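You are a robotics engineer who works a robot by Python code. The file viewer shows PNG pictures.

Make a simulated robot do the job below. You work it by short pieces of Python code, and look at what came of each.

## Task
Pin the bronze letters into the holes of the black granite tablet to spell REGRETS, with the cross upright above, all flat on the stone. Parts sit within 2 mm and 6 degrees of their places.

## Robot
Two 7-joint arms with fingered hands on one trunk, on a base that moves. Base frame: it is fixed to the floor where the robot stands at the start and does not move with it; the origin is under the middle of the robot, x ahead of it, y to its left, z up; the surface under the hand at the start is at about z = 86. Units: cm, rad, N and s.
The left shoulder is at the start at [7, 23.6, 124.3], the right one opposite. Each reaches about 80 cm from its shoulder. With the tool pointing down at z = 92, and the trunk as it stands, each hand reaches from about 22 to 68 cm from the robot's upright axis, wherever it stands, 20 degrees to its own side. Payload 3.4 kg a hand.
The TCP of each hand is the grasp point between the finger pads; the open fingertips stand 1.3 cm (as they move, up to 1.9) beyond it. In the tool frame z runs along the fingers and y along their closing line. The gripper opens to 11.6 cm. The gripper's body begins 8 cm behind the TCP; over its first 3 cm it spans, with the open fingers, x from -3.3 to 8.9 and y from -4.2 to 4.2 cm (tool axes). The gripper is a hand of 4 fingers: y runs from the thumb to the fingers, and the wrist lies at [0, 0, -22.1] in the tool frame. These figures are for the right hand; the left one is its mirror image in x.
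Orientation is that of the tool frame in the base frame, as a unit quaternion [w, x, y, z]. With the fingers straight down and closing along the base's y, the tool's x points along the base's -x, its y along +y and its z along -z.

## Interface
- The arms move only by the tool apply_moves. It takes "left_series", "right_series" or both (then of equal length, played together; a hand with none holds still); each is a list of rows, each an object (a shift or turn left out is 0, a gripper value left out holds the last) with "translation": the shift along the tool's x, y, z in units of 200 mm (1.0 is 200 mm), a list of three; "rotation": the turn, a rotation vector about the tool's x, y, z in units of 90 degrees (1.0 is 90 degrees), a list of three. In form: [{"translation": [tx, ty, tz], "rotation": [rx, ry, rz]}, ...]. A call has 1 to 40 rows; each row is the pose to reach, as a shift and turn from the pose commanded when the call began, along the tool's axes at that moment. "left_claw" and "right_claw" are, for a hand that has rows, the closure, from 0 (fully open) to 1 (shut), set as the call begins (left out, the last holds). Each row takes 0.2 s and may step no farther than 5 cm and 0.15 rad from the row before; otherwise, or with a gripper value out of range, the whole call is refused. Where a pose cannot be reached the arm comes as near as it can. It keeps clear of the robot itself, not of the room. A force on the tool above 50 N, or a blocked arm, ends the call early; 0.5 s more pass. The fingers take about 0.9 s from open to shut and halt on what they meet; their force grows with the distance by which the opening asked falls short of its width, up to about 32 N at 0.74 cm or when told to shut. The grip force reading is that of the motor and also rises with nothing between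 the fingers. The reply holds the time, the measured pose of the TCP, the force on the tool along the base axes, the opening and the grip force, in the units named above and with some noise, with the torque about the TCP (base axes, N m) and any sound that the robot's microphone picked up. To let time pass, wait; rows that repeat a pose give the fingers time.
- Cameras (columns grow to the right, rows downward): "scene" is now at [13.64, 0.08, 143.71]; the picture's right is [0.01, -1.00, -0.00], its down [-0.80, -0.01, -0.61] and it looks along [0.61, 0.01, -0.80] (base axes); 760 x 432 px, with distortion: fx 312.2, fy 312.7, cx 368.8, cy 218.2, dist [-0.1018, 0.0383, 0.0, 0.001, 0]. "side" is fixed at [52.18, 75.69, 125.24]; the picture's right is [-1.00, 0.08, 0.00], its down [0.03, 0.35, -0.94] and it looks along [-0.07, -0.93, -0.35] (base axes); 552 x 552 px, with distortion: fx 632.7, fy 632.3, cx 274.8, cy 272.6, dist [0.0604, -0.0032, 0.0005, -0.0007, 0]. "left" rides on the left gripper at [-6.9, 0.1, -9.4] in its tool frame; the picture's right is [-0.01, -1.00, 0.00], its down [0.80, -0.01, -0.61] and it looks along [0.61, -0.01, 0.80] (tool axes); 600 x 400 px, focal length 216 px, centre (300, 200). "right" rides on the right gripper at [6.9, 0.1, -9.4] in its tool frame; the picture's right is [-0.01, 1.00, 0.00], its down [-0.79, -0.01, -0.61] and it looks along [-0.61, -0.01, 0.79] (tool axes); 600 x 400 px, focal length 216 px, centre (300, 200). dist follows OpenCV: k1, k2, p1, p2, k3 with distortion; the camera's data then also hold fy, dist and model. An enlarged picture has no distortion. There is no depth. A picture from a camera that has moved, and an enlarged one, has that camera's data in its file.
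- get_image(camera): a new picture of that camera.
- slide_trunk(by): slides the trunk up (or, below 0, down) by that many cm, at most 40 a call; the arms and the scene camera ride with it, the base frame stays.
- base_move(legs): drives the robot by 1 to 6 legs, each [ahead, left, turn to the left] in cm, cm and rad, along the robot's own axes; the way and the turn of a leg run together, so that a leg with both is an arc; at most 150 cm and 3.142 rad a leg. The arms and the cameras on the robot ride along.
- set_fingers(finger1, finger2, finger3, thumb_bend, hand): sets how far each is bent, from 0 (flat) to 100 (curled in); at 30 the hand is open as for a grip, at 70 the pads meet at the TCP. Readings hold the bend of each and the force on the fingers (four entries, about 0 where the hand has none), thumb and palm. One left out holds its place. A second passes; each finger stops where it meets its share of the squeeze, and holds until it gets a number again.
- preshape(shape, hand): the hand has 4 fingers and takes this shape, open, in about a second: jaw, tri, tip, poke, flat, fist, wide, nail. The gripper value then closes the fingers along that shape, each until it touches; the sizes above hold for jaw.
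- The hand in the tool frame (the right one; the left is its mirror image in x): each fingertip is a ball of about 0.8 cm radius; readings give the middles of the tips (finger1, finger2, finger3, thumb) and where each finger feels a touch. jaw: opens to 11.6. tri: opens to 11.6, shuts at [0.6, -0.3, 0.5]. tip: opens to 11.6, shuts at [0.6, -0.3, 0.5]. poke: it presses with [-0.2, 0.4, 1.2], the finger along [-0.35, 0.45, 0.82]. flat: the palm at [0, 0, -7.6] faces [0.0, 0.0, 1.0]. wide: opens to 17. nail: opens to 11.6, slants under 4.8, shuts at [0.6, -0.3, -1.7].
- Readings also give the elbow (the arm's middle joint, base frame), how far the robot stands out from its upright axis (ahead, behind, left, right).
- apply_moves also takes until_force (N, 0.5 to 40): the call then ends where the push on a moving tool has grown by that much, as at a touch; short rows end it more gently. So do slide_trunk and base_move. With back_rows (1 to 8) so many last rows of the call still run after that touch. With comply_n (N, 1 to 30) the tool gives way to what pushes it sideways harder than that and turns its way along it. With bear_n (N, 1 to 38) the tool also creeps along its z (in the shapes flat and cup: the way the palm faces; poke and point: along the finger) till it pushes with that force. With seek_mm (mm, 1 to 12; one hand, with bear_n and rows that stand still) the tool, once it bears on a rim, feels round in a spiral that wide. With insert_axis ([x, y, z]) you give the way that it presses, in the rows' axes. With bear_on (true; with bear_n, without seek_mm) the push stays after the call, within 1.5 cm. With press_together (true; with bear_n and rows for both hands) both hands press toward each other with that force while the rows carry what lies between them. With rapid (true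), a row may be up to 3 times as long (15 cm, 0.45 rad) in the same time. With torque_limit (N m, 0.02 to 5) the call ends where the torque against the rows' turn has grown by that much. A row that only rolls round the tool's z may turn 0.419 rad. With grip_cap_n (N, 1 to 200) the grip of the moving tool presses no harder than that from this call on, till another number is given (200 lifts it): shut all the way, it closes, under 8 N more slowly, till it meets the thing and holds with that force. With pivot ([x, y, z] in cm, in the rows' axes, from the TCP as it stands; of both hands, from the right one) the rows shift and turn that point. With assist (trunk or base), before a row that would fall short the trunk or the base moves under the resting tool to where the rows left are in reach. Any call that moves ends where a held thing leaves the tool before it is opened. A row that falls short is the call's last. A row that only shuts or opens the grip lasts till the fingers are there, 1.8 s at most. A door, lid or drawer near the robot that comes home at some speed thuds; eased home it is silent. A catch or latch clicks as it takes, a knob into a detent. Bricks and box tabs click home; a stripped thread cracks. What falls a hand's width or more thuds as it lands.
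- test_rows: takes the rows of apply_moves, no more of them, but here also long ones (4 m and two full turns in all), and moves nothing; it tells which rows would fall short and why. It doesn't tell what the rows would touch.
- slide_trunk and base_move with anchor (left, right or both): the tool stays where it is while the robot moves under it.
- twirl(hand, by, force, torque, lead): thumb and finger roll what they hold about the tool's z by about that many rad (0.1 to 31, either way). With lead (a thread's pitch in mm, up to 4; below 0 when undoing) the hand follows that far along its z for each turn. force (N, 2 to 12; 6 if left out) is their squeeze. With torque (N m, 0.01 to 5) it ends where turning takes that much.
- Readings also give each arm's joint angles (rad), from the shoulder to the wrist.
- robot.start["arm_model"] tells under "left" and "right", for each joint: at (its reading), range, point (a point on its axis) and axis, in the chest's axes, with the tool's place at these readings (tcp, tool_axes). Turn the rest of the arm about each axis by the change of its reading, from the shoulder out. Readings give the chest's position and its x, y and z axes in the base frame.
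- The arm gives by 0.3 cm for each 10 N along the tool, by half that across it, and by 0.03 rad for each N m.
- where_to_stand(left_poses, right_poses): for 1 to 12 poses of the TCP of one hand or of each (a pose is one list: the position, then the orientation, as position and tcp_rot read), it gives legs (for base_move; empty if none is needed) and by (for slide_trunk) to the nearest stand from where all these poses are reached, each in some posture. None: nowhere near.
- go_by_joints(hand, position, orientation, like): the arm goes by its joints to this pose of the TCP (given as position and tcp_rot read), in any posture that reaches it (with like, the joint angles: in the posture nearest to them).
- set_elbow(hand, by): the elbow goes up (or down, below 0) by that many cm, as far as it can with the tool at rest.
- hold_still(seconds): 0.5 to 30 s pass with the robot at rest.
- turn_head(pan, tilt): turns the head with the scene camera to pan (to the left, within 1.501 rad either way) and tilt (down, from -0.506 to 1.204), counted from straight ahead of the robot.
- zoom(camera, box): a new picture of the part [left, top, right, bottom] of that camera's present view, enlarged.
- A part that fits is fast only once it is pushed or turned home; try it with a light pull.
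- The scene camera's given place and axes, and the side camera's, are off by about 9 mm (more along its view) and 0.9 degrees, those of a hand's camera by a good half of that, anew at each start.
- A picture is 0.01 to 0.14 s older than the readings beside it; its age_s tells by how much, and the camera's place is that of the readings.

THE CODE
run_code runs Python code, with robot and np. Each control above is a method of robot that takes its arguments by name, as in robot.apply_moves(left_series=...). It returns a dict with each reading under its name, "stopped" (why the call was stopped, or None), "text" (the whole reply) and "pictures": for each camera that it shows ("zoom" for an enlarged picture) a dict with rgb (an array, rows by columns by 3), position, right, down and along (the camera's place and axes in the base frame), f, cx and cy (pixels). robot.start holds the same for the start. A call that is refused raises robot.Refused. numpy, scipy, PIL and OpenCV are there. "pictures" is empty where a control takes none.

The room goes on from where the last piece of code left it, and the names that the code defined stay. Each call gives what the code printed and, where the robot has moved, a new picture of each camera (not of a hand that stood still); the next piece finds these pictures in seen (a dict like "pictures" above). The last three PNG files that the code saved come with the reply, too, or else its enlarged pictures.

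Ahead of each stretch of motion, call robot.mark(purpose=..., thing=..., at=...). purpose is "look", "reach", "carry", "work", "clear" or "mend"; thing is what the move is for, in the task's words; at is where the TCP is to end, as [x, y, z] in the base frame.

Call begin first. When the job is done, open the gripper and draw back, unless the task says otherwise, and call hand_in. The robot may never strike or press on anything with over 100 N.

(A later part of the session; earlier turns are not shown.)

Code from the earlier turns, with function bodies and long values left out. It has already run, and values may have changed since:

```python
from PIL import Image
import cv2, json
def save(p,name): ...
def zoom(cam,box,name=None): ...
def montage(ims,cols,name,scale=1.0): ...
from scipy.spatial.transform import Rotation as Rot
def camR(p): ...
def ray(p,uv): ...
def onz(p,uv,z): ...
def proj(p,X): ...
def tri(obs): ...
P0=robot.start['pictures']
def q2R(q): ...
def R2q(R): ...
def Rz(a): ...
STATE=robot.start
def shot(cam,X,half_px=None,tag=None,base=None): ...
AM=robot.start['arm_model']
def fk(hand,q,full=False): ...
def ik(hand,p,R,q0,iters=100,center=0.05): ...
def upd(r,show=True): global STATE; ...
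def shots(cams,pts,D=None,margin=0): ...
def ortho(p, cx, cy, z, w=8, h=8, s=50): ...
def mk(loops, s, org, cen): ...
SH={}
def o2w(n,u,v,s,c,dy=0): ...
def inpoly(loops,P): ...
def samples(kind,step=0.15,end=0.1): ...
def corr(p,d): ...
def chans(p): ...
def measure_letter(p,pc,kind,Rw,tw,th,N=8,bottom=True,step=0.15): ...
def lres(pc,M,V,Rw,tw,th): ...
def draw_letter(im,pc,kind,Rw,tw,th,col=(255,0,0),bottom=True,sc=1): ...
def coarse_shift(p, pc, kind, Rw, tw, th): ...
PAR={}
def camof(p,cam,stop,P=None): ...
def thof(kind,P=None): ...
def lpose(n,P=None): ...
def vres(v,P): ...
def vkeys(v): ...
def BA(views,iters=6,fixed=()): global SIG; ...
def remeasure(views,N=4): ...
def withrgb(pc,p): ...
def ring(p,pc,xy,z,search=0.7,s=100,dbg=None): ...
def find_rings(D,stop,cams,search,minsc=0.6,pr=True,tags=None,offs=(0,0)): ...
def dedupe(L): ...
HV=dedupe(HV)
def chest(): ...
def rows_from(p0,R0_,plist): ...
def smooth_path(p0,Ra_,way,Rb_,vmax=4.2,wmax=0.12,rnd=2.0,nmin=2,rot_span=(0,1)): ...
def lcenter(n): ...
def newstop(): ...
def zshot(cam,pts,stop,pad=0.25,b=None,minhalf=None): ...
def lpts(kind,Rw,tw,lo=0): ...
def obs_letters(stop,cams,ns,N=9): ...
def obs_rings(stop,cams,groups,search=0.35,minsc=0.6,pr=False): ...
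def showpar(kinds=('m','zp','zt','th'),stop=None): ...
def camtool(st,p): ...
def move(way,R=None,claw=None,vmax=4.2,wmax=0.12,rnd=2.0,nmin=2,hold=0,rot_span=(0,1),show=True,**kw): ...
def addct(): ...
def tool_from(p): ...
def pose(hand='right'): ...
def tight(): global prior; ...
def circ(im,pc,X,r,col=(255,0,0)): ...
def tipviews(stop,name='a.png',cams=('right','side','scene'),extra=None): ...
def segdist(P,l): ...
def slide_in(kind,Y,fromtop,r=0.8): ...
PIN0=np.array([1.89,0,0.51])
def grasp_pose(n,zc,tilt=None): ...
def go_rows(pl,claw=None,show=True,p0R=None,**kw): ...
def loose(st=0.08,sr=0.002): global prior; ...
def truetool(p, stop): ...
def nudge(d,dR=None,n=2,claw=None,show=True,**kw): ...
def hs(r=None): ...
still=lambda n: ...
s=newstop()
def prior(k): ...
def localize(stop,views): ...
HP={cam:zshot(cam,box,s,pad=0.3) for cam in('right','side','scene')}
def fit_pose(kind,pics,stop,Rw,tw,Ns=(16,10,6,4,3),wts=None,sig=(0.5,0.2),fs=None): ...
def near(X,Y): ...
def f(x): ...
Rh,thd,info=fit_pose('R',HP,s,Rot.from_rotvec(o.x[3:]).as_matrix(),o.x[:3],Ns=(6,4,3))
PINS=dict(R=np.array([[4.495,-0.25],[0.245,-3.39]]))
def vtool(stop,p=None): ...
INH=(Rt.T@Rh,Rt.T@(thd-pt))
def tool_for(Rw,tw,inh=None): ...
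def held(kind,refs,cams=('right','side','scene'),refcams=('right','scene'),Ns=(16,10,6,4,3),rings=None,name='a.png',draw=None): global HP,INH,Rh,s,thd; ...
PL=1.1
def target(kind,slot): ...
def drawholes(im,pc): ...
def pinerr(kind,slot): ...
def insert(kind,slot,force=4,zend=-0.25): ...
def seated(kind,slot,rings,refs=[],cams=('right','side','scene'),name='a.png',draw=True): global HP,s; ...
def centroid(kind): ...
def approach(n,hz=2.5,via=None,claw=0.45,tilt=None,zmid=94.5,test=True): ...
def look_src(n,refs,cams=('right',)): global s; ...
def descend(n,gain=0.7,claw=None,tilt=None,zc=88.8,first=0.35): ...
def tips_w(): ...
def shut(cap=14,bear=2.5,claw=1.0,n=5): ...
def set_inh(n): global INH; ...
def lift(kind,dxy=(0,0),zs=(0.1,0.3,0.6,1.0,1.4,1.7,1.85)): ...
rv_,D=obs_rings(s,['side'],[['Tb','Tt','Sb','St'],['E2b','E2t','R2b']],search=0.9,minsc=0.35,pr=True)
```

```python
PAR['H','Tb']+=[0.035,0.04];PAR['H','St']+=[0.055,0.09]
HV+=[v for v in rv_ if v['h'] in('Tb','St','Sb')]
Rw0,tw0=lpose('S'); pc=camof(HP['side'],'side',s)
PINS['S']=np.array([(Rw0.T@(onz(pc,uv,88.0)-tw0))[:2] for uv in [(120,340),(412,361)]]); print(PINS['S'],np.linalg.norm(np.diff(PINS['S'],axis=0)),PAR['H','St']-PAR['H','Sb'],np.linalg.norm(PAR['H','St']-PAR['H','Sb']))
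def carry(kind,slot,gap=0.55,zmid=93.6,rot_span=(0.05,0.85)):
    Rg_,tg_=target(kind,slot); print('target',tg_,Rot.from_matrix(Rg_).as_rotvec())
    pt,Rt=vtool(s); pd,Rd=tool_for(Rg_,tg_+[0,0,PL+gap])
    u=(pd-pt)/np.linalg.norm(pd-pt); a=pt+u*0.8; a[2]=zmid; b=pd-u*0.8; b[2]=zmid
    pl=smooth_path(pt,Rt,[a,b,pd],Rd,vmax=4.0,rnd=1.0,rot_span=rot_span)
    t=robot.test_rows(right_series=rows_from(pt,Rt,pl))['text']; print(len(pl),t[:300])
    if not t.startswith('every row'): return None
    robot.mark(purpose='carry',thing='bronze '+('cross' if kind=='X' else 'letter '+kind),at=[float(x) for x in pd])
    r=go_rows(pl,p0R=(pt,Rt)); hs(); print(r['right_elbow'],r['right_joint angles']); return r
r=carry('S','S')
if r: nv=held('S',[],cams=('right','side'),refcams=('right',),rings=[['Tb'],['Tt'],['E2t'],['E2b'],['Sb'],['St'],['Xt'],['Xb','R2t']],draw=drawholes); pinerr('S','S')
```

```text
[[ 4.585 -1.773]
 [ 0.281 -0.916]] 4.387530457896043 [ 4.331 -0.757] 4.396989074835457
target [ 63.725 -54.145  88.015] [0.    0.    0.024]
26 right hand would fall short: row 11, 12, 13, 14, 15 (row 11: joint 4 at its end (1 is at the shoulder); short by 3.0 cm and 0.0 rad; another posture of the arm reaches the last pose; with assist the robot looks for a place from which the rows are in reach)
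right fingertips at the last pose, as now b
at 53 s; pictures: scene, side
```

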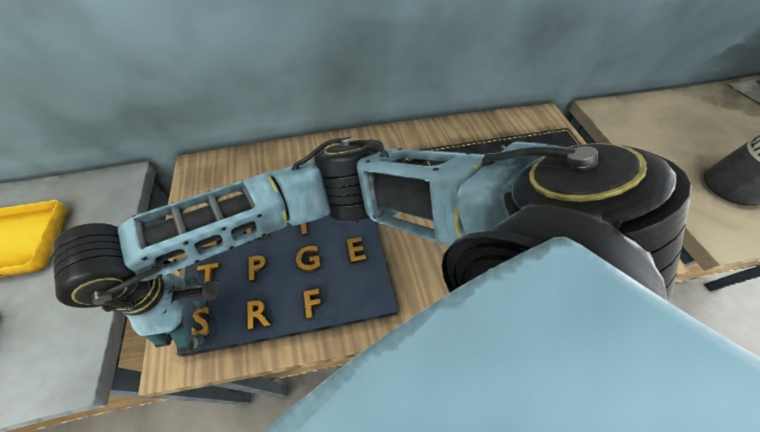

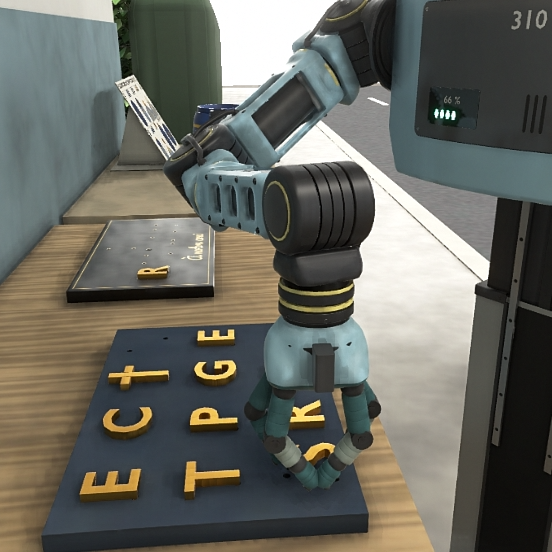

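```python
SHO=np.array([34.6,-12.9])
def arc(a,b,rmin=28.5,n=14):
    t=np.linspace(0,1,n+2)[1:-1,None]
    for bulge in np.arange(0,20,0.5):
        P=a+(b-a)*t+np.array([1,0,0])*bulge*4*t*(1-t)
        r=np.linalg.norm(P[:,:2]-SHO,axis=1)
        if r.min()>=min(rmin,np.linalg.norm(a[:2]-SHO)-0.3,np.linalg.norm(b[:2]-SHO)-0.3): break
    return list(P)
def carry(kind,slot,gap=0.55,zmid=93.6,rot_span=(0.05,0.85)):
    Rg_,tg_=target(kind,slot); print('target',tg_,Rot.from_matrix(Rg_).as_rotvec())
    pt,Rt=vtool(s); pd,Rd=tool_for(Rg_,tg_+[0,0,PL+gap])
    u=(pd-pt)/np.linalg.norm(pd-pt); a=pt+u*0.8; a[2]=zmid; b=pd-u*0.8; b[2]=zmid
    pl=smooth_path(pt,Rt,[a]+arc(a,b)+[b,pd],Rd,vmax=4.0,rnd=1.0,rot_span=rot_span)
    t=robot.test_rows(right_series=rows_from(pt,Rt,pl))['text']; print(len(pl),t[:300])
    if not t.startswith('every row'): return None
    robot.mark(purpose='carry',thing='bronze '+('cross' if kind=='X' else 'letter '+kind),at=[float(x) for x in pd])
    r=go_rows(pl,p0R=(pt,Rt)); hs(); print(r['right_elbow'],r['right_joint angles']); return r
r=carry('S','S')
if r: nv=held('S',[],cams=('right','side'),refcams=('right',),rings=[['Tb'],['Tt'],['E2t'],['E2b'],['Sb'],['St'],['Xt'],['Xb','R2t']],draw=drawholes); pinerr('S','S')
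```

```text
target [ 63.725 -54.145  88.015] [0.    0.    0.024]
27 every row is in reach
right fingertips at the last pose, as now bent (base frame): [[62.7, -55.6, 90.4], [65.1, -51.8, 90.6], [66.1, -51.8, 90.6], [68.5, -55.4, 90.4]]
t 56.1 stop stopped in row 16 (right hand): the held thing left the tool; the commanded pose is now the measured one | R [64.0, -11.86, 93.59] [-0.014, 0.711, -0.703, -0.02] F [-0.2, -0.5, -1.2] M [-0.03, 0.03, 0.02] w 0.72 gf 0.0
[[1.93, 1.28, 0.46], [-1.91, 0.55, 0.56], [-1.84, -0.71, 0.58], [1.82, -1.49, 0.45]] [67.0, 70.0, 70.0, 64.0] [0.0, 0.1, 0.0, 0.1, 0.0, 0.0] []
[48.88, -36.16, 128.81] [0.63, 1.829, -1.052, 2.234, -1.621, 1.08, 1.065]
rings []
letter [ 61.837 -11.675  92.6  ] rv [-0.034  0.277 -0.007] {'right': (1, 0.02), 'side': (8, 0.89)} 
 slip in hand [-0.532 -0.398  0.06 ] [-0.276  0.032  0.024] tool [ 63.965 -11.755  93.447]
pin tips - holes [[-2.414, 42.274, 2.334], [-2.219, 42.423, 3.482]]
at 56 s; pictures: scene, right, side, a.png
```

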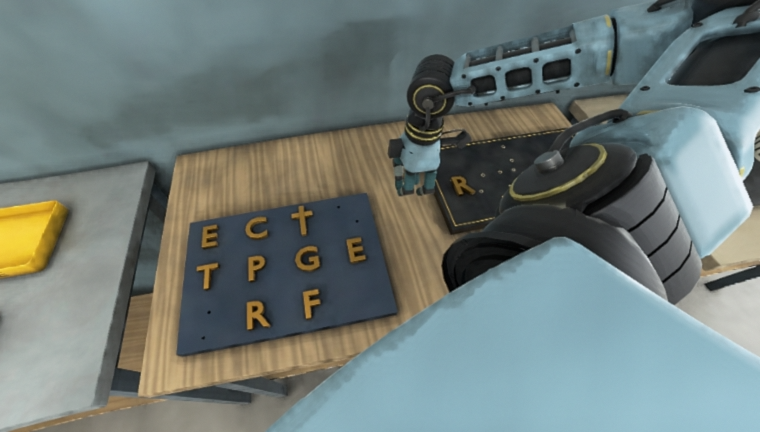

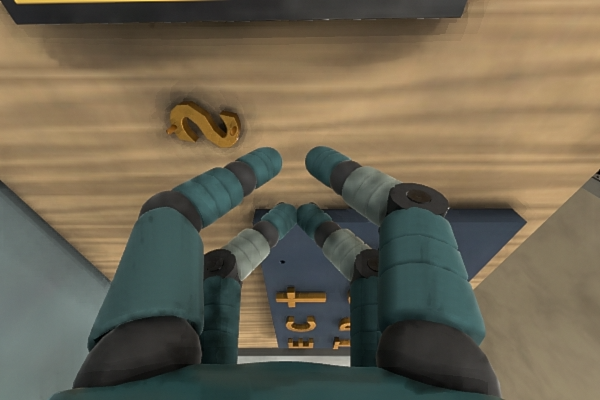

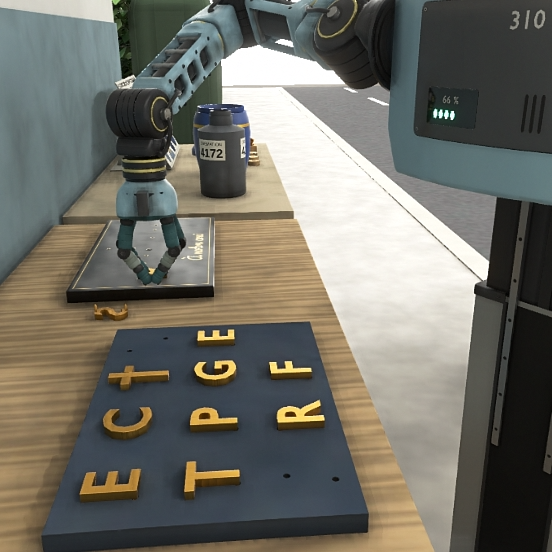

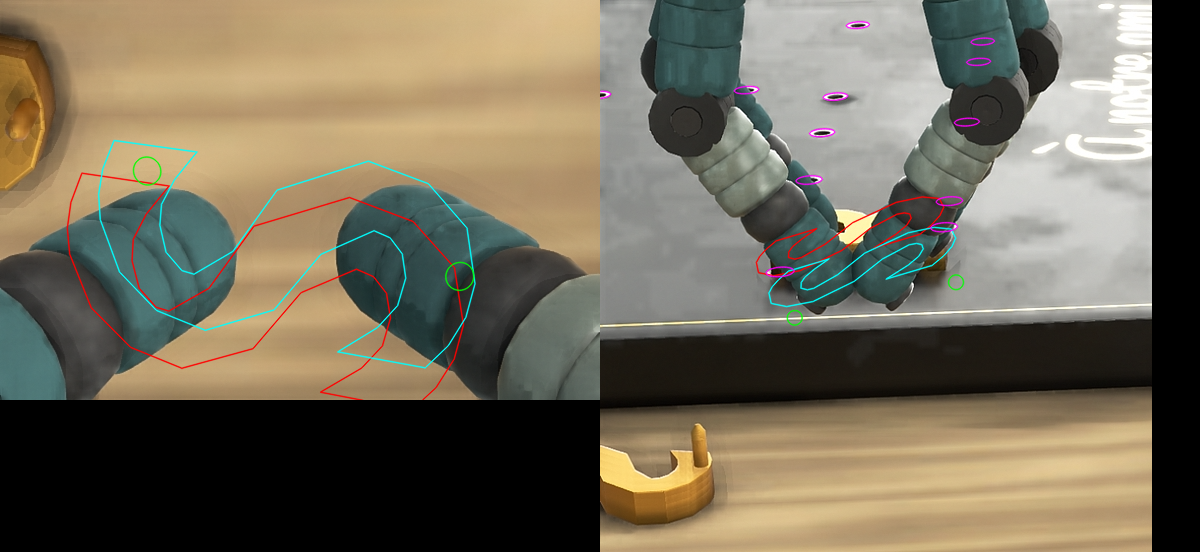

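```python
s=newstop(); nv=obs_letters(s,['right'],['X','Eb'][:1])+obs_letters(s,['scene'],['X','G','R1']); localize(s,nv)
b=robot.get_image(camera='right')['pictures']['right']; c0=onz(camof(b,'right',s),(205,123),86.8); print(c0, onz(camof(seen['side'],'side',s),(111,313),86.6))
box=c0+np.array([[3,2,-.8],[-3,-2,-.8],[3,-2,1.3],[-3,2,1.3]])
HP={c:zshot(c,box,s,pad=0.2) for c in('right','side','scene')}
montage([HP[c]['rgb'] for c in HP],2,'a.png')
zz=zoom('side',[60,120,230,290],'b.png'); zy=zoom('scene',[350,60,530,210],'c.png')
```

```text
right X [ 1. -2.] 0.99 160 | 
scene X [-2. -1.] 0.97 120 | scene G [-2. -1.] 0.97 167 | scene R1 [ 0. -1.] 0.96 165 | 
loc right [-0.0269, 0.0202, -0.0149, -0.0005, -0.0005, 0.0003] rms 0.111
loc scene [0.0111, -0.0042, 0.0406, -0.0002, -0.0, 0.0001] rms 0.073
[ 70.682 -13.267  86.8  ] [ 70.735 -12.969  86.6  ]
at 56 s; pictures: a.png, b.png, c.png
```

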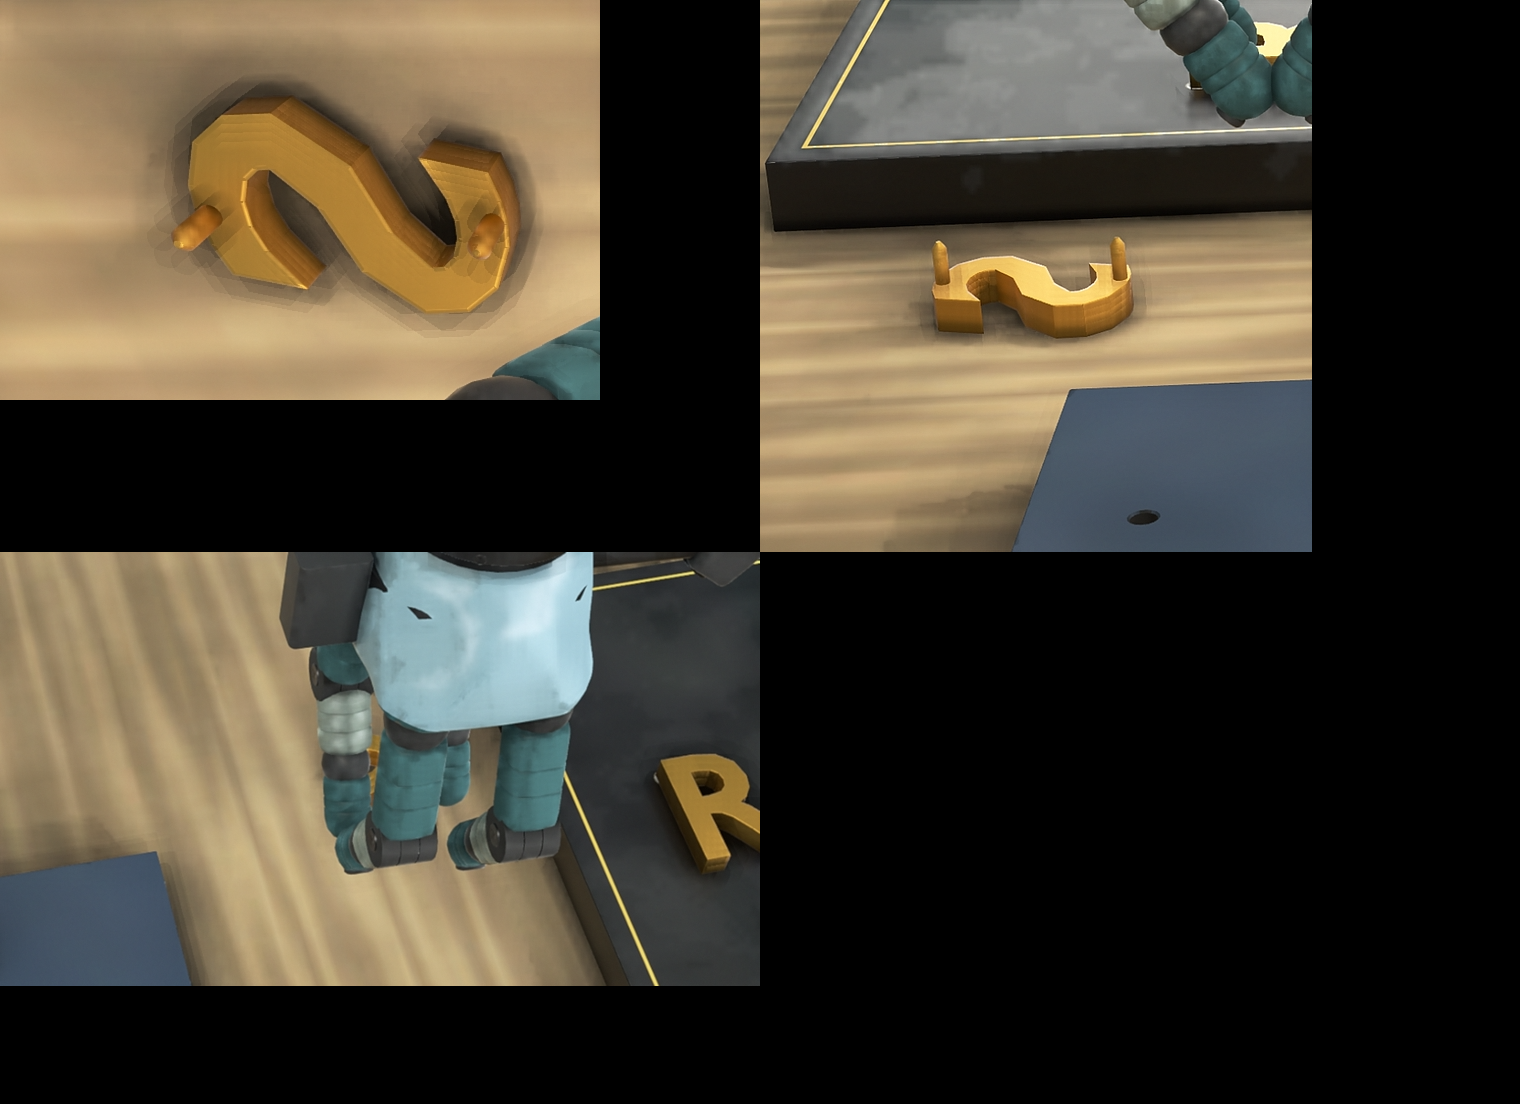

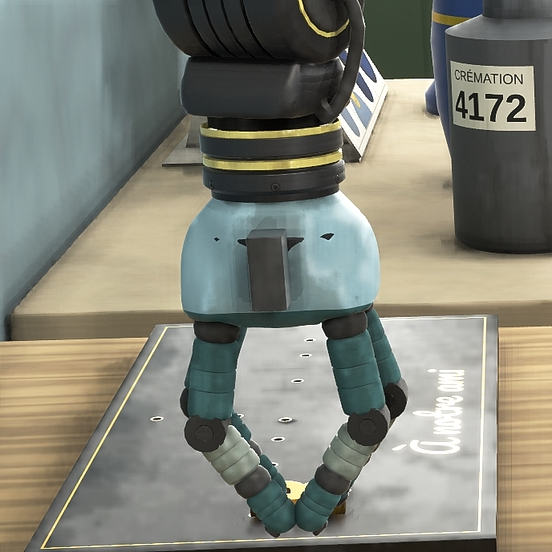

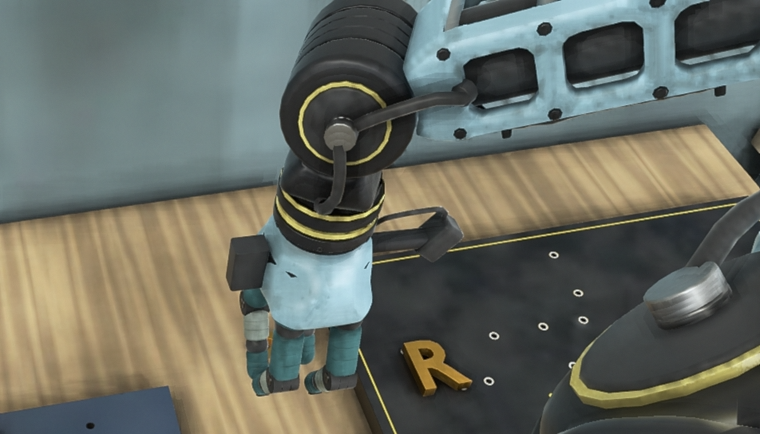

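```python
SH['Sm']=[(SH['S'][0]*[1,-1])[::-1].copy()]
pcr=camof(HP['right'],'right',s)
pa=onz(pcr,(209,215),86.87); pb_=onz(pcr,(490,224),86.87); print(pa,pb_,np.linalg.norm(pa-pb_))
res=[]
for A,B in((pa,pb_),(pb_,pa)):
    a,b=PINS['S']*[1,-1]; ang=np.arctan2(*(A-B)[1::-1])-np.arctan2(*(a-b)[::-1]); R=Rz(ang); t=(A+B)/2-R@np.r_[(a+b)/2,0]; t[2]=86.0
    R,t,info=fit_pose('Sm',{k:HP[k] for k in('right','side')},s,R,t,Ns=(8,5,3)); print(t,Rot.from_matrix(R).as_rotvec(),info); res.append((R,t))
montage([draw_letter(np.array(HP['right']['rgb']).astype(np.uint8).copy(),pcr,'Sm',R,t,thof('S')) for R,t in res],2,'a.png')
pc=camof(P0['side'],'side',0); tl=np.array(robot.start['left_position'])
def ony(p,uv,y): o,d=ray(p,uv); return o+d*(y-o[1])/d[1]
im=cv2.resize(np.array(P0['side']['rgb']).astype(np.uint8)[0:260,80:290],None,fx=4,fy=4,interpolation=cv2.INTER_CUBIC)
for x in range(-6,13,2):
    uv=(proj(pc,np.array([tl+[x,0,z] for z in(-2,24)]))-[80,0])*4; cv2.line(im,tuple(uv[0].astype(int).tolist()),tuple(uv[1].astype(int).tolist()),(255,0,0) if x==0 else (255,255,0),1)
for z in range(-2,25,2):
    uv=(proj(pc,np.array([tl+[x,0,z] for x in(-6,12)]))-[80,0])*4; cv2.line(im,tuple(uv[0].astype(int).tolist()),tuple(uv[1].astype(int).tolist()),(255,0,0) if z%10==0 else (255,255,0),1)
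Image.fromarray(im).save('b.png')
```

```text
[ 72.963 -13.016  86.87 ] [ 68.605 -12.893  86.87 ] 4.3596885433777075
[ 68.034 -13.888  86.089] [-0.022  0.011 -0.207] {'right': (64, 0.93), 'side': (67, 0.79)}
[ 73.409 -12.083  86.017] [0.01  0.017 2.931] {'right': (88, 0.31), 'side': (86, 0.64)}
at 56 s; pictures: a.png, b.png
```

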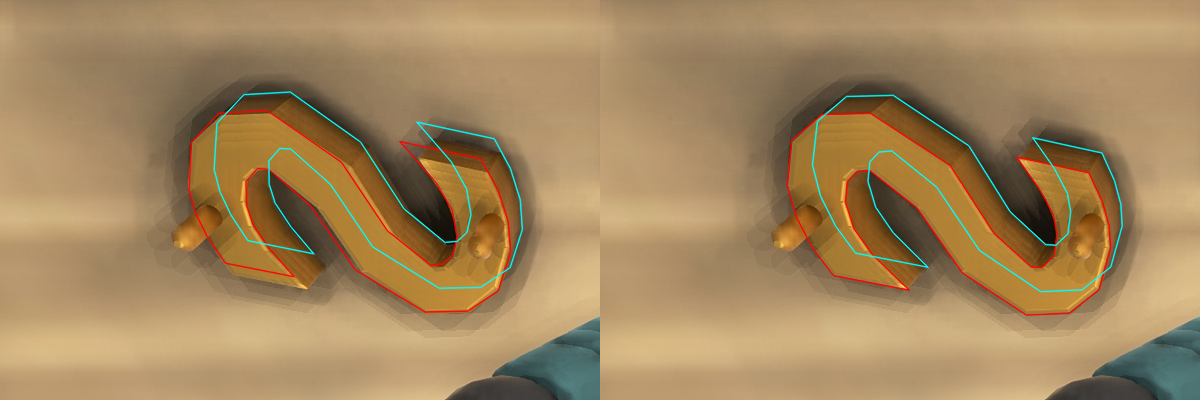

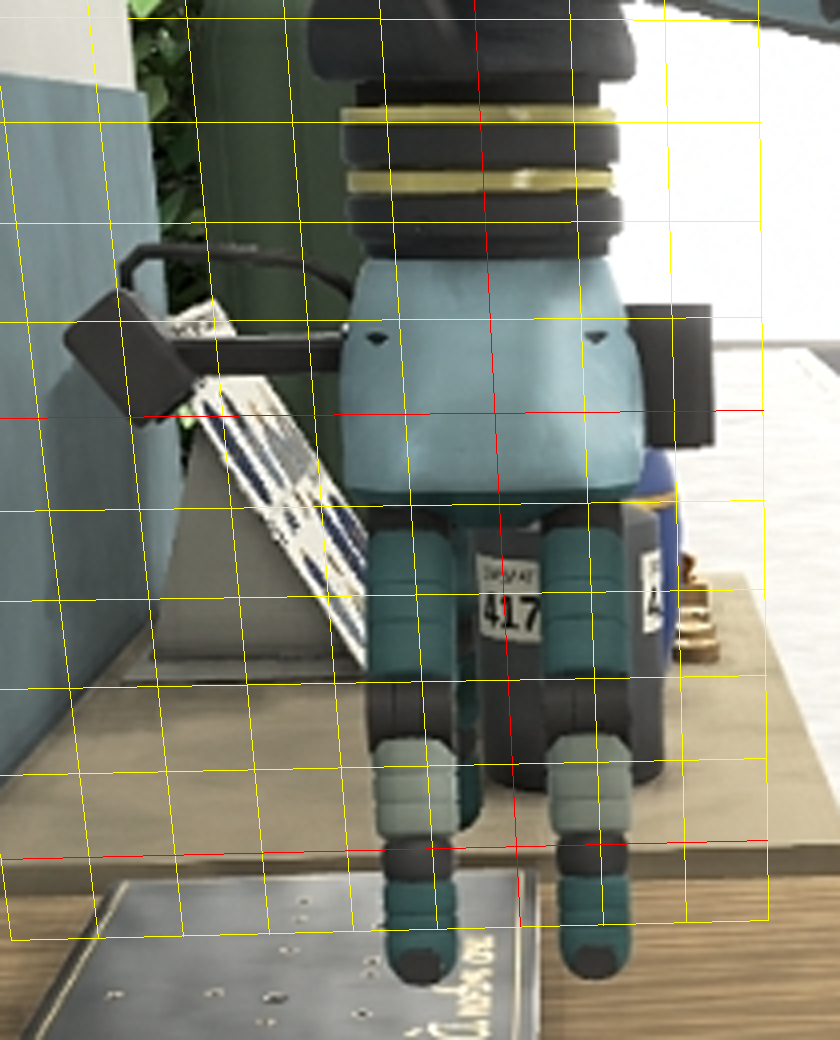

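```python
Rm,tm=res[1]; yaw=Rot.from_matrix(Rm).as_rotvec()[2]; Rm=Rz(yaw); cen=np.r_[2.43,1.45,0.45]; tm=(res[1][0]@cen+tm)-Rm@cen; tm[2]=86.0
FLIP=np.diag([1,-1,-1.]); RS=Rm@FLIP; tS=tm+[0,0,thof('S')]     # true letter frame, face down
print(RS,tS)
def hand_at(mid,ydir,tilt,pin=PIN0):
    y=np.r_[ydir[:2],0];y/=np.linalg.norm(y); z=np.array([0,0,-1.]); R=np.c_[np.cross(y,z),y,z]@Rot.from_rotvec([0,-np.radians(tilt),0]).as_matrix()
    return np.array(mid)-R@pin,R
midS=RS@np.r_[2.44,-1.45,0]+tS; midS[2]=86.92; yd=-RS[:,0]; print(midS,yd)
c,Rc=chest(); rng=np.random.default_rng(0); lo,hi=np.array(AM['right']['range']).T
def iks(p,R,n=10):
    out=[]
    for i in range(n):
        q0=np.array(STATE['right_joint angles'])+rng.normal(size=7)*0.6; q0[6]=rng.uniform(-3,3)
        q,e,pts=ik('right',Rc.T@(p-c),Rc.T@R,np.clip(q0,lo+.1,hi-.1),iters=60)
        if e<0.1: out.append((np.minimum(q-lo,hi-q).min(),q,Rc@pts[3]+c))
    out.sort(key=lambda a:-a[0]); return out
for tl_ in (57,45,30,0,-33):
    p,R=hand_at(midS,yd,tl_); o=iks(p,R); print(tl_,p,'wrist',p-22.1*R[:,2],[(round(a,2),q.round(2).tolist(),e.round(0).tolist()) for a,q,e in o[:2]])
p,R=hand_at([66.2,-55.5,89],[-1,0],-31); o=iks(p,R); print('slot',[(round(a,2),q.round(2).tolist(),e.round(0).tolist()) for a,q,e in o[:2]])
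```

```text
[[-0.978  0.209  0.   ]
 [ 0.209  0.978  0.   ]
 [ 0.     0.    -1.   ]] [ 73.413 -12.078  86.86 ]
[ 70.724 -12.986  86.92 ] [ 0.978 -0.209 -0.   ]
57 [ 70.598 -13.575  88.783] wrist [ 74.468   4.551 100.819] [(np.float64(0.09), [0.57, -0.31, 0.74, 1.29, -1.57, -1.78, 0.14], [44.0, 2.0, 103.0]), (np.float64(0.06), [1.29, 0.82, -1.93, 1.29, -1.83, 1.95, -1.78], [61.0, -17.0, 118.0])]
45 [ 70.52  -13.94   88.617] wrist [ 73.783   1.342 104.244] [(np.float64(0.24), [1.43, 0.98, -2.03, 1.49, -1.76, 1.76, -1.75], [61.0, -21.0, 121.0]), (np.float64(0.17), [1.29, 1.01, -1.82, 1.49, -1.86, 1.84, -1.77], [60.0, -21.0, 119.0])]
30 [ 70.435 -14.337  88.307] wrist [ 72.742  -3.531 107.446] [(np.float64(0.31), [1.1, 1.23, -1.53, 1.68, 1.23, -1.7, 1.32], [57.0, -27.0, 119.0]), (np.float64(0.31), [1.09, 1.23, -1.52, 1.68, -1.92, 1.7, -1.82], [57.0, -27.0, 119.0])]
0 [ 70.329 -14.835  87.43 ] wrist [ 70.329 -14.835 109.53 ] [(np.float64(0.64), [0.51, 1.61, -1.01, 1.88, -1.7, 1.08, -2.01], [52.0, -34.0, 124.0]), (np.float64(0.64), [0.41, 1.61, -0.92, 1.88, -1.7, 1.08, -2.01], [52.0, -34.0, 124.0])]
-33 [ 70.335 -14.808  86.318] wrist [ 67.821 -26.579 104.853] [(np.float64(0.44), [-0.68, 2.12, -0.59, 1.77, -2.39, -0.52, -0.99], [57.0, -27.0, 133.0]), (np.float64(0.42), [-0.64, 2.1, -0.6, 1.77, -2.45, -0.51, -0.95], [56.0, -28.0, 133.0])]
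Traceback (most recent call last):
  File "code44", line 19, in <module>
    p,R=hand_at([66.2,-55.5,89],[-1,0],-31); o=iks(p,R); print('slot',[(round(a,2),q.round(2).tolist(),e.round(0).tolist()) for a,q,e in o[:2]])
        ~~~~~~~^^^^^^^^^^^^^^^^^^^^^^^^^^^^
  File "code44", line 6, in hand_at
    y=np.r_[ydir[:2],0];y/=np.linalg.norm(y); z=np.array([0,0,-1.]); R=np.c_[np.cross(y,z),y,z]@Rot.from_rotvec([0,-np.radians(tilt),0]).as_matrix()
                        ^^^^^^^^^^^^^^^^^^^^
numpy._core._exceptions._UFuncOutputCastingError: Cannot cast ufunc 'divide' output from dtype('float64') to dtype('int64') with casting rule 'same_kind'
at 56 s; pictures: none, as the robot has not moved
```

```python
def hand_at(mid,ydir,tilt,pin=PIN0):
    y=np.r_[np.array(ydir[:2],float),0];y/=np.linalg.norm(y); z=np.array([0,0,-1.]); R=np.c_[np.cross(y,z),y,z]@Rot.from_rotvec([0,-np.radians(tilt),0]).as_matrix()
    return np.array(mid,float)-R@pin,R
def slerp_pl(A,B,n,long=False):
    (pa,Ra_),(pb,Rb_)=A,B; rv=Rot.from_matrix(Rb_@Ra_.T).as_rotvec()
    if long: rv=rv-2*np.pi*rv/np.linalg.norm(rv)
    return [(pa+(pb-pa)*f,Rot.from_rotvec(rv*f).as_matrix()@Ra_) for f in np.arange(1,n+1)/n]
pt,Rt=vtool(s)
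psi0=np.arctan2(Rt[1,1],Rt[0,1]); psi1=np.arctan2(yd[1],yd[0]); dpsi=(psi1-psi0)%(2*np.pi); print(psi0,psi1,dpsi)
def ydir(a): return [np.cos(a),np.sin(a)]
m0=pt+Rt@PIN0; T1=48
seq=[hand_at(m0+(midS+[0,0,4]-m0)*f+[0,0,2*np.sin(np.pi*f)],ydir(psi0+dpsi*f),3+(T1-3)*max(0,(f-0.4)/0.6)) for f in np.linspace(0,1,9)[1:]]
seq+=[hand_at(midS,yd,T1),hand_at(midS+[0,0,4],yd,T1)]
E1=hand_at([75,2,90.5],[-1,0],-33)
rv=Rot.from_matrix(seq[-1][1].T@E1[1]).as_rotvec(); print('rel rot in tool',rv)
seq+=slerp_pl(seq[-1],E1,8,long=rv[2]<0)+[hand_at([75,2,87.4],[-1,0],-33),hand_at([75,2,92],[-1,0],0),hand_at([75,2,92],[-1,0],60),hand_at([75,2,87.4],[-1,0],60),hand_at([75,2,93],[-1,0],45),hand_at([68,-25,94],[-1,0],0),hand_at([66.2,-55.5,93],[-1,0],-30),hand_at([66.2,-55.5,89],[-1,0],-30)]
rows=rows_from(pt,Rt,seq)
print(robot.test_rows(right_series=rows[:10])['text'][:400])
print(robot.test_rows(right_series=rows)['text'][:400])
```

```text
-3.1293422135281714 -0.21036371800875844 2.918978495519413
rel rot in tool [0.388 0.204 2.949]
every row is in reach
right fingertips at the last pose, as now bent (base frame): [[71.7, -13.1, 91.1], [70.7, -15.7, 93.8], [69.3, -15.4, 93.8], [69.2, -12.7, 91.2]]
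every row is in reach
right fingertips at the last pose, as now bent (base frame): [[64.8, -55.4, 89.0], [65.3, -52.2, 86.9], [66.7, -52.2, 86.9], [67.4, -55.3, 88.9]]
at 56 s; pictures: scene, side
```

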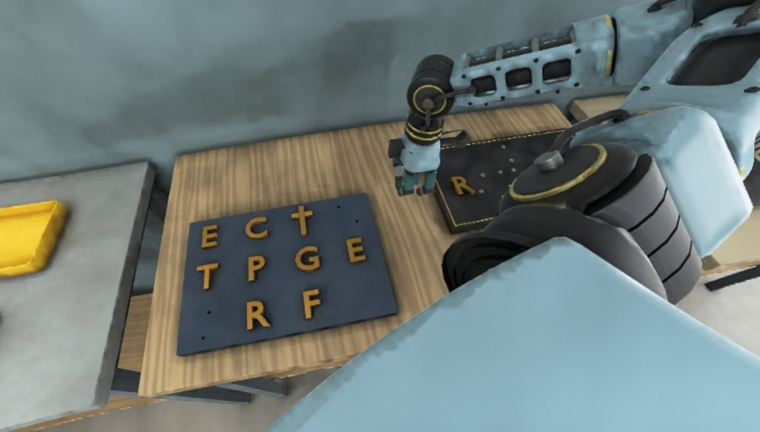

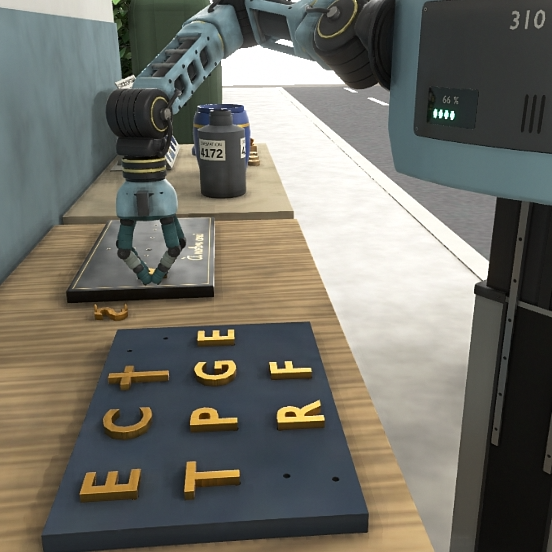

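```python
robot.mark(purpose='mend',thing='bronze letter S (fell face down on the table)',at=[float(x) for x in hand_at(midS,yd,T1)[0]])
r=upd(robot.preshape(shape='nail',hand='right')); hs()
def ease(n,a=0.18):
    t=np.arange(1,n+1)/n
    return np.where(t<a,t*t/(2*a*(1-a)),np.where(t>1-a,1-(1-t)**2/(2*a*(1-a)),(t-a/2)/(1-a)))
def fpath(fn,wmax=0.14,vmax=4.3,a=0.15):
    for n in range(3,41):
        pl=[fn(0.)]+[fn(f) for f in ease(n,a)]
        if all(np.linalg.norm(A[0]-B[0])<vmax and Rot.from_matrix(A[1]@B[1].T).magnitude()<wmax for A,B in zip(pl,pl[1:])): return pl[1:]
    raise Exception('too long')
sm=lambda x:(lambda u:u*u*(3-2*u))(min(1,max(0,x)))
fn=lambda f:hand_at(m0+(midS+[0,0,3.2]-m0)*f+[0,0,2*np.sin(np.pi*f)],ydir(psi0+dpsi*f),3+(T1-3)*sm((f-0.3)/0.7))
pl=fpath(fn,wmax=0.145); print(len(pl))
t=robot.test_rows(right_series=rows_from(pt,Rt,pl))['text']; print(t[:200])
if t.startswith('every'):
    r=go_rows(pl,p0R=(pt,Rt),claw=0.52); hs(); print(r['right_elbow'],r['right_joint angles'])
```

```text
t 57.1 stop None | R [63.83, -11.81, 93.5] [-0.017, 0.711, -0.702, -0.021] F [0.1, -1.2, 0.0] M [-0.03, 0.04, 0.01] w 11.54 gf 0.2
[[1.82, 6.22, 0.64], [-1.92, 6.22, 0.63], [-1.91, -6.14, 0.57], [1.77, -6.37, 0.57]] [32.0, 33.0, 33.0, 30.0] [0.0, 0.1, 0.0, 0.0, 0.0, 0.0] []
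28
every row is in reach
right fingertips at the last pose, as now bent (base frame): [[76.7, -14.3, 90.2], [76.0, -16.8, 93.0], [63.8, -14.2, 93.0], [64.3, -11.8, 90.2]]
t 63.8 stop None | R [70.39, -13.97, 91.99] [0.253, 0.712, 0.574, -0.315] F [0.2, 0.8, 0.3] M [0.0, -0.02, -0.01] w 5.54 gf 0.1
[[1.89, 3.45, -0.91], [-1.87, 3.47, -0.91], [-1.91, -3.49, -0.92], [1.8, -3.55, -0.85]] [52.0, 53.0, 52.0, 48.0] [0.1, 0.0, 0.0, 0.1, 0.0, 0.0] []
[60.28, -21.68, 120.18] [1.335, 1.033, -1.805, 1.545, -1.848, 1.951, -1.763]
at 64 s; pictures: scene, right, side
```

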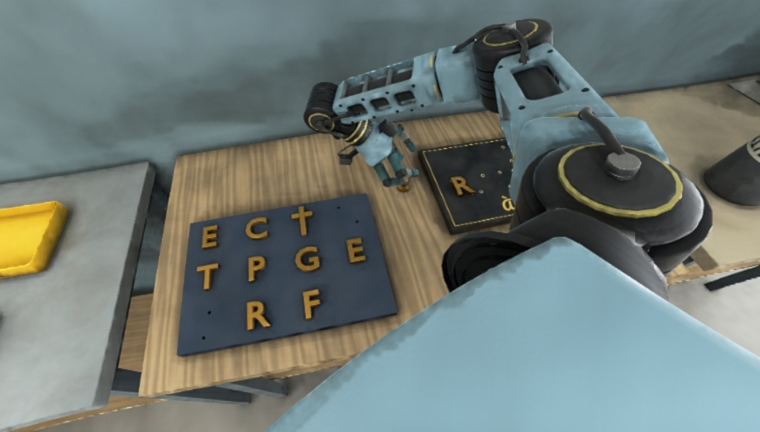

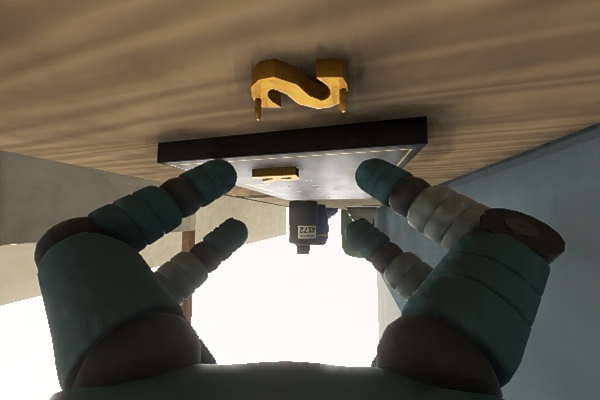

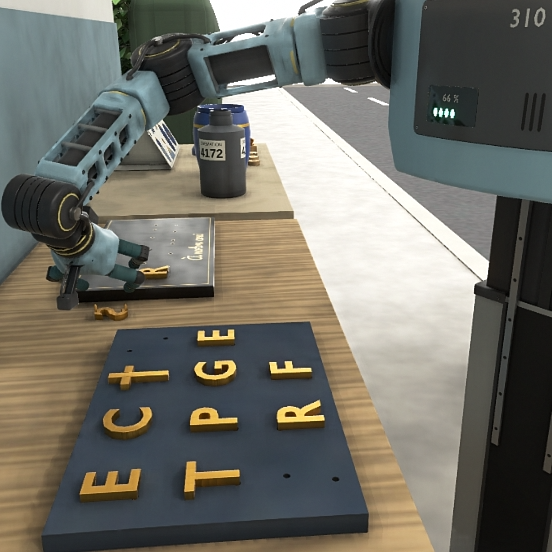

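```python
r=upd(robot.apply_moves(right_series=still(1),right_claw=1.0,grip_cap_n=24)); hs()
r=upd(robot.set_fingers(finger1=50,thumb_bend=50,hand='right')); hs()
s=newstop(); tipviews(s)
```

```text
t 66.4 stop None | R [70.38, -13.97, 91.98] [0.254, 0.711, 0.575, -0.315] F [0.3, -0.3, -0.7] M [-0.02, -0.01, 0.02] w 0.0 gf 23.8
[[1.84, 0.64, -1.73], [-1.83, 0.51, -1.75], [-1.9, -0.61, -1.78], [1.92, -0.38, -1.75]] [76.0, 77.0, 76.0, 57.0] [0.1, 0.0, 0.0, 0.0, 0.1, 0.0] []
t 67.8 stop None | R [70.38, -13.97, 91.98] [0.254, 0.711, 0.575, -0.315] F [-0.1, 0.1, -0.3] M [-0.02, 0.02, 0.02] w 4.33 gf 0.1
[[1.92, 2.11, -0.41], [-1.94, 0.46, -1.91], [-1.86, -0.56, -1.76], [1.82, -3.68, 0.39]] [63.0, 77.0, 77.0, 50.0] [0.0, 0.0, 0.0, 0.1, 0.1, 0.0] []
at 68 s; pictures: scene, right, side, a.png
```

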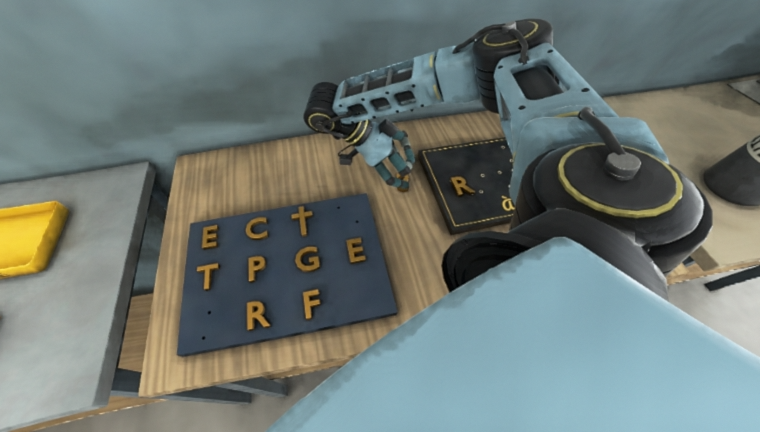

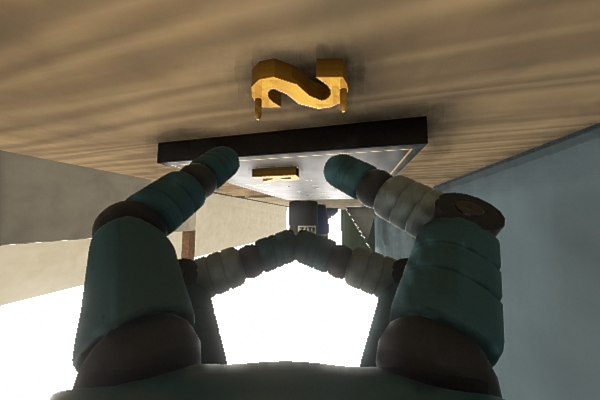

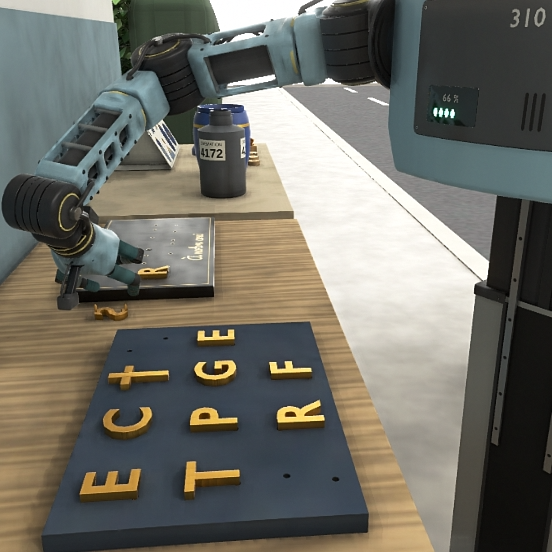

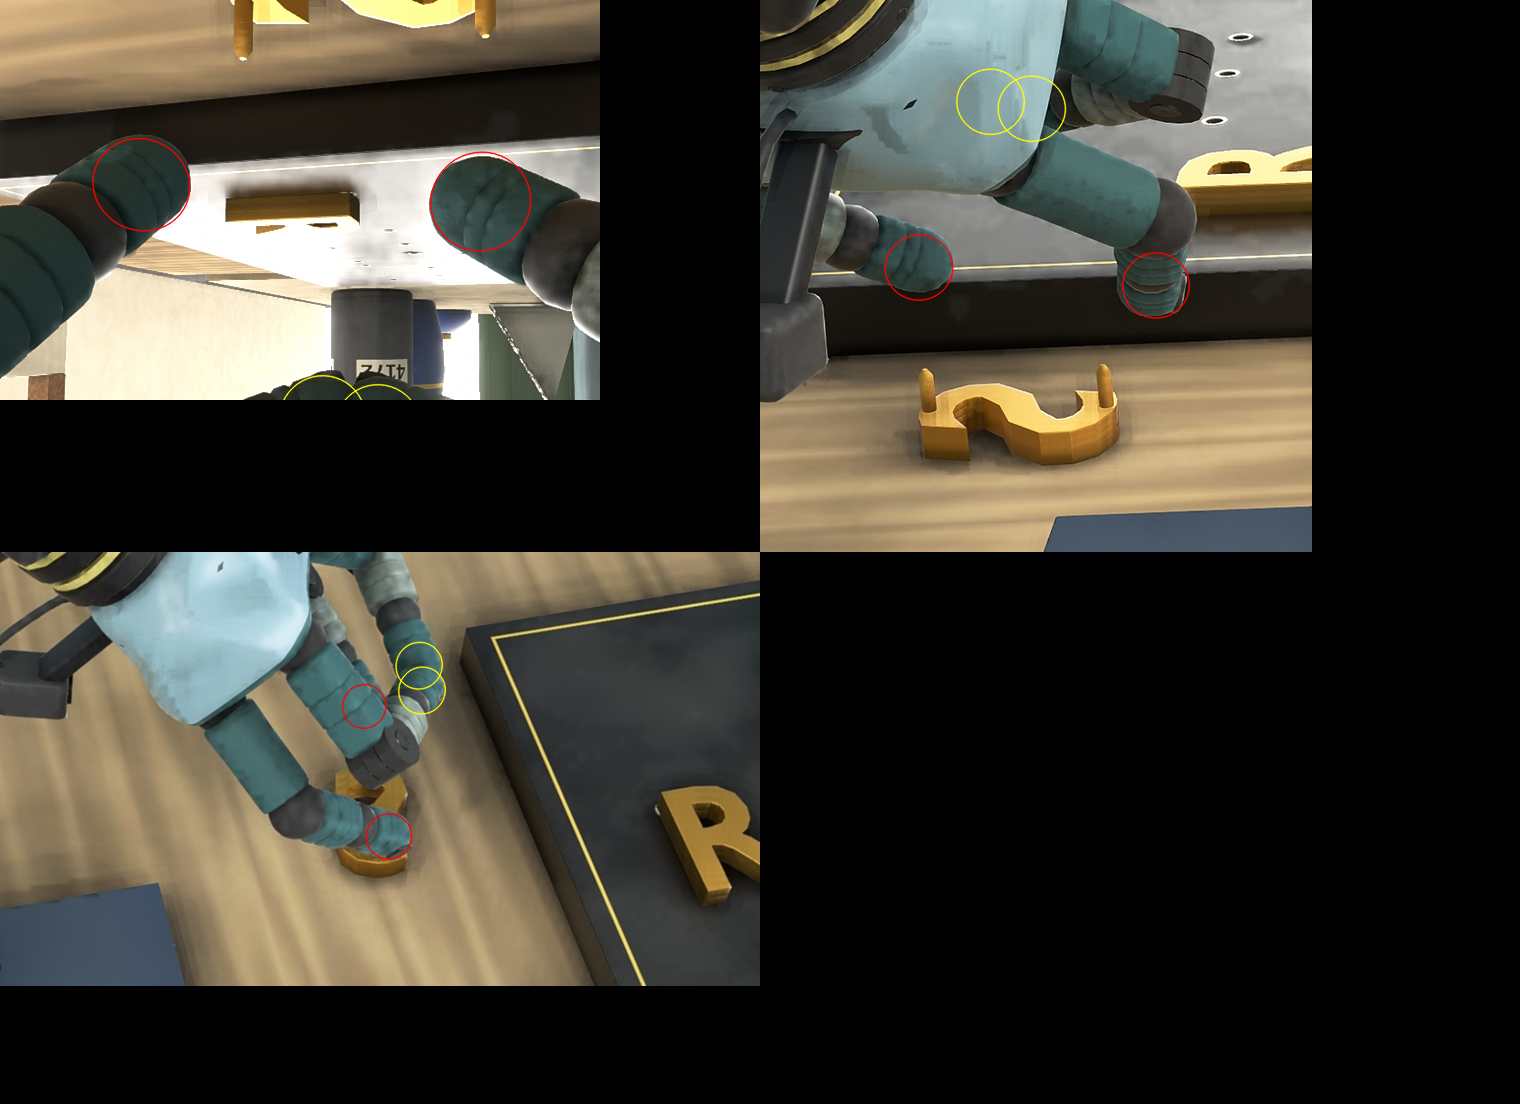

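```python
r=upd(robot.hold_still(seconds=0.8)); hs()
```

```text
t 68.6 stop None | R [70.38, -13.97, 91.98] [0.254, 0.711, 0.575, -0.315] F [0.2, 0.5, -0.2] M [0.03, -0.03, 0.01] w 5.19 gf 0.0
[[1.93, 3.0, 0.23], [-1.94, 0.46, -1.91], [-1.86, -0.56, -1.76], [1.82, -3.68, 0.39]] [55.0, 77.0, 77.0, 50.0] [0.0, 0.0, 0.0, 0.0, 0.0, 0.0] []
at 69 s; pictures: scene, right, side
```

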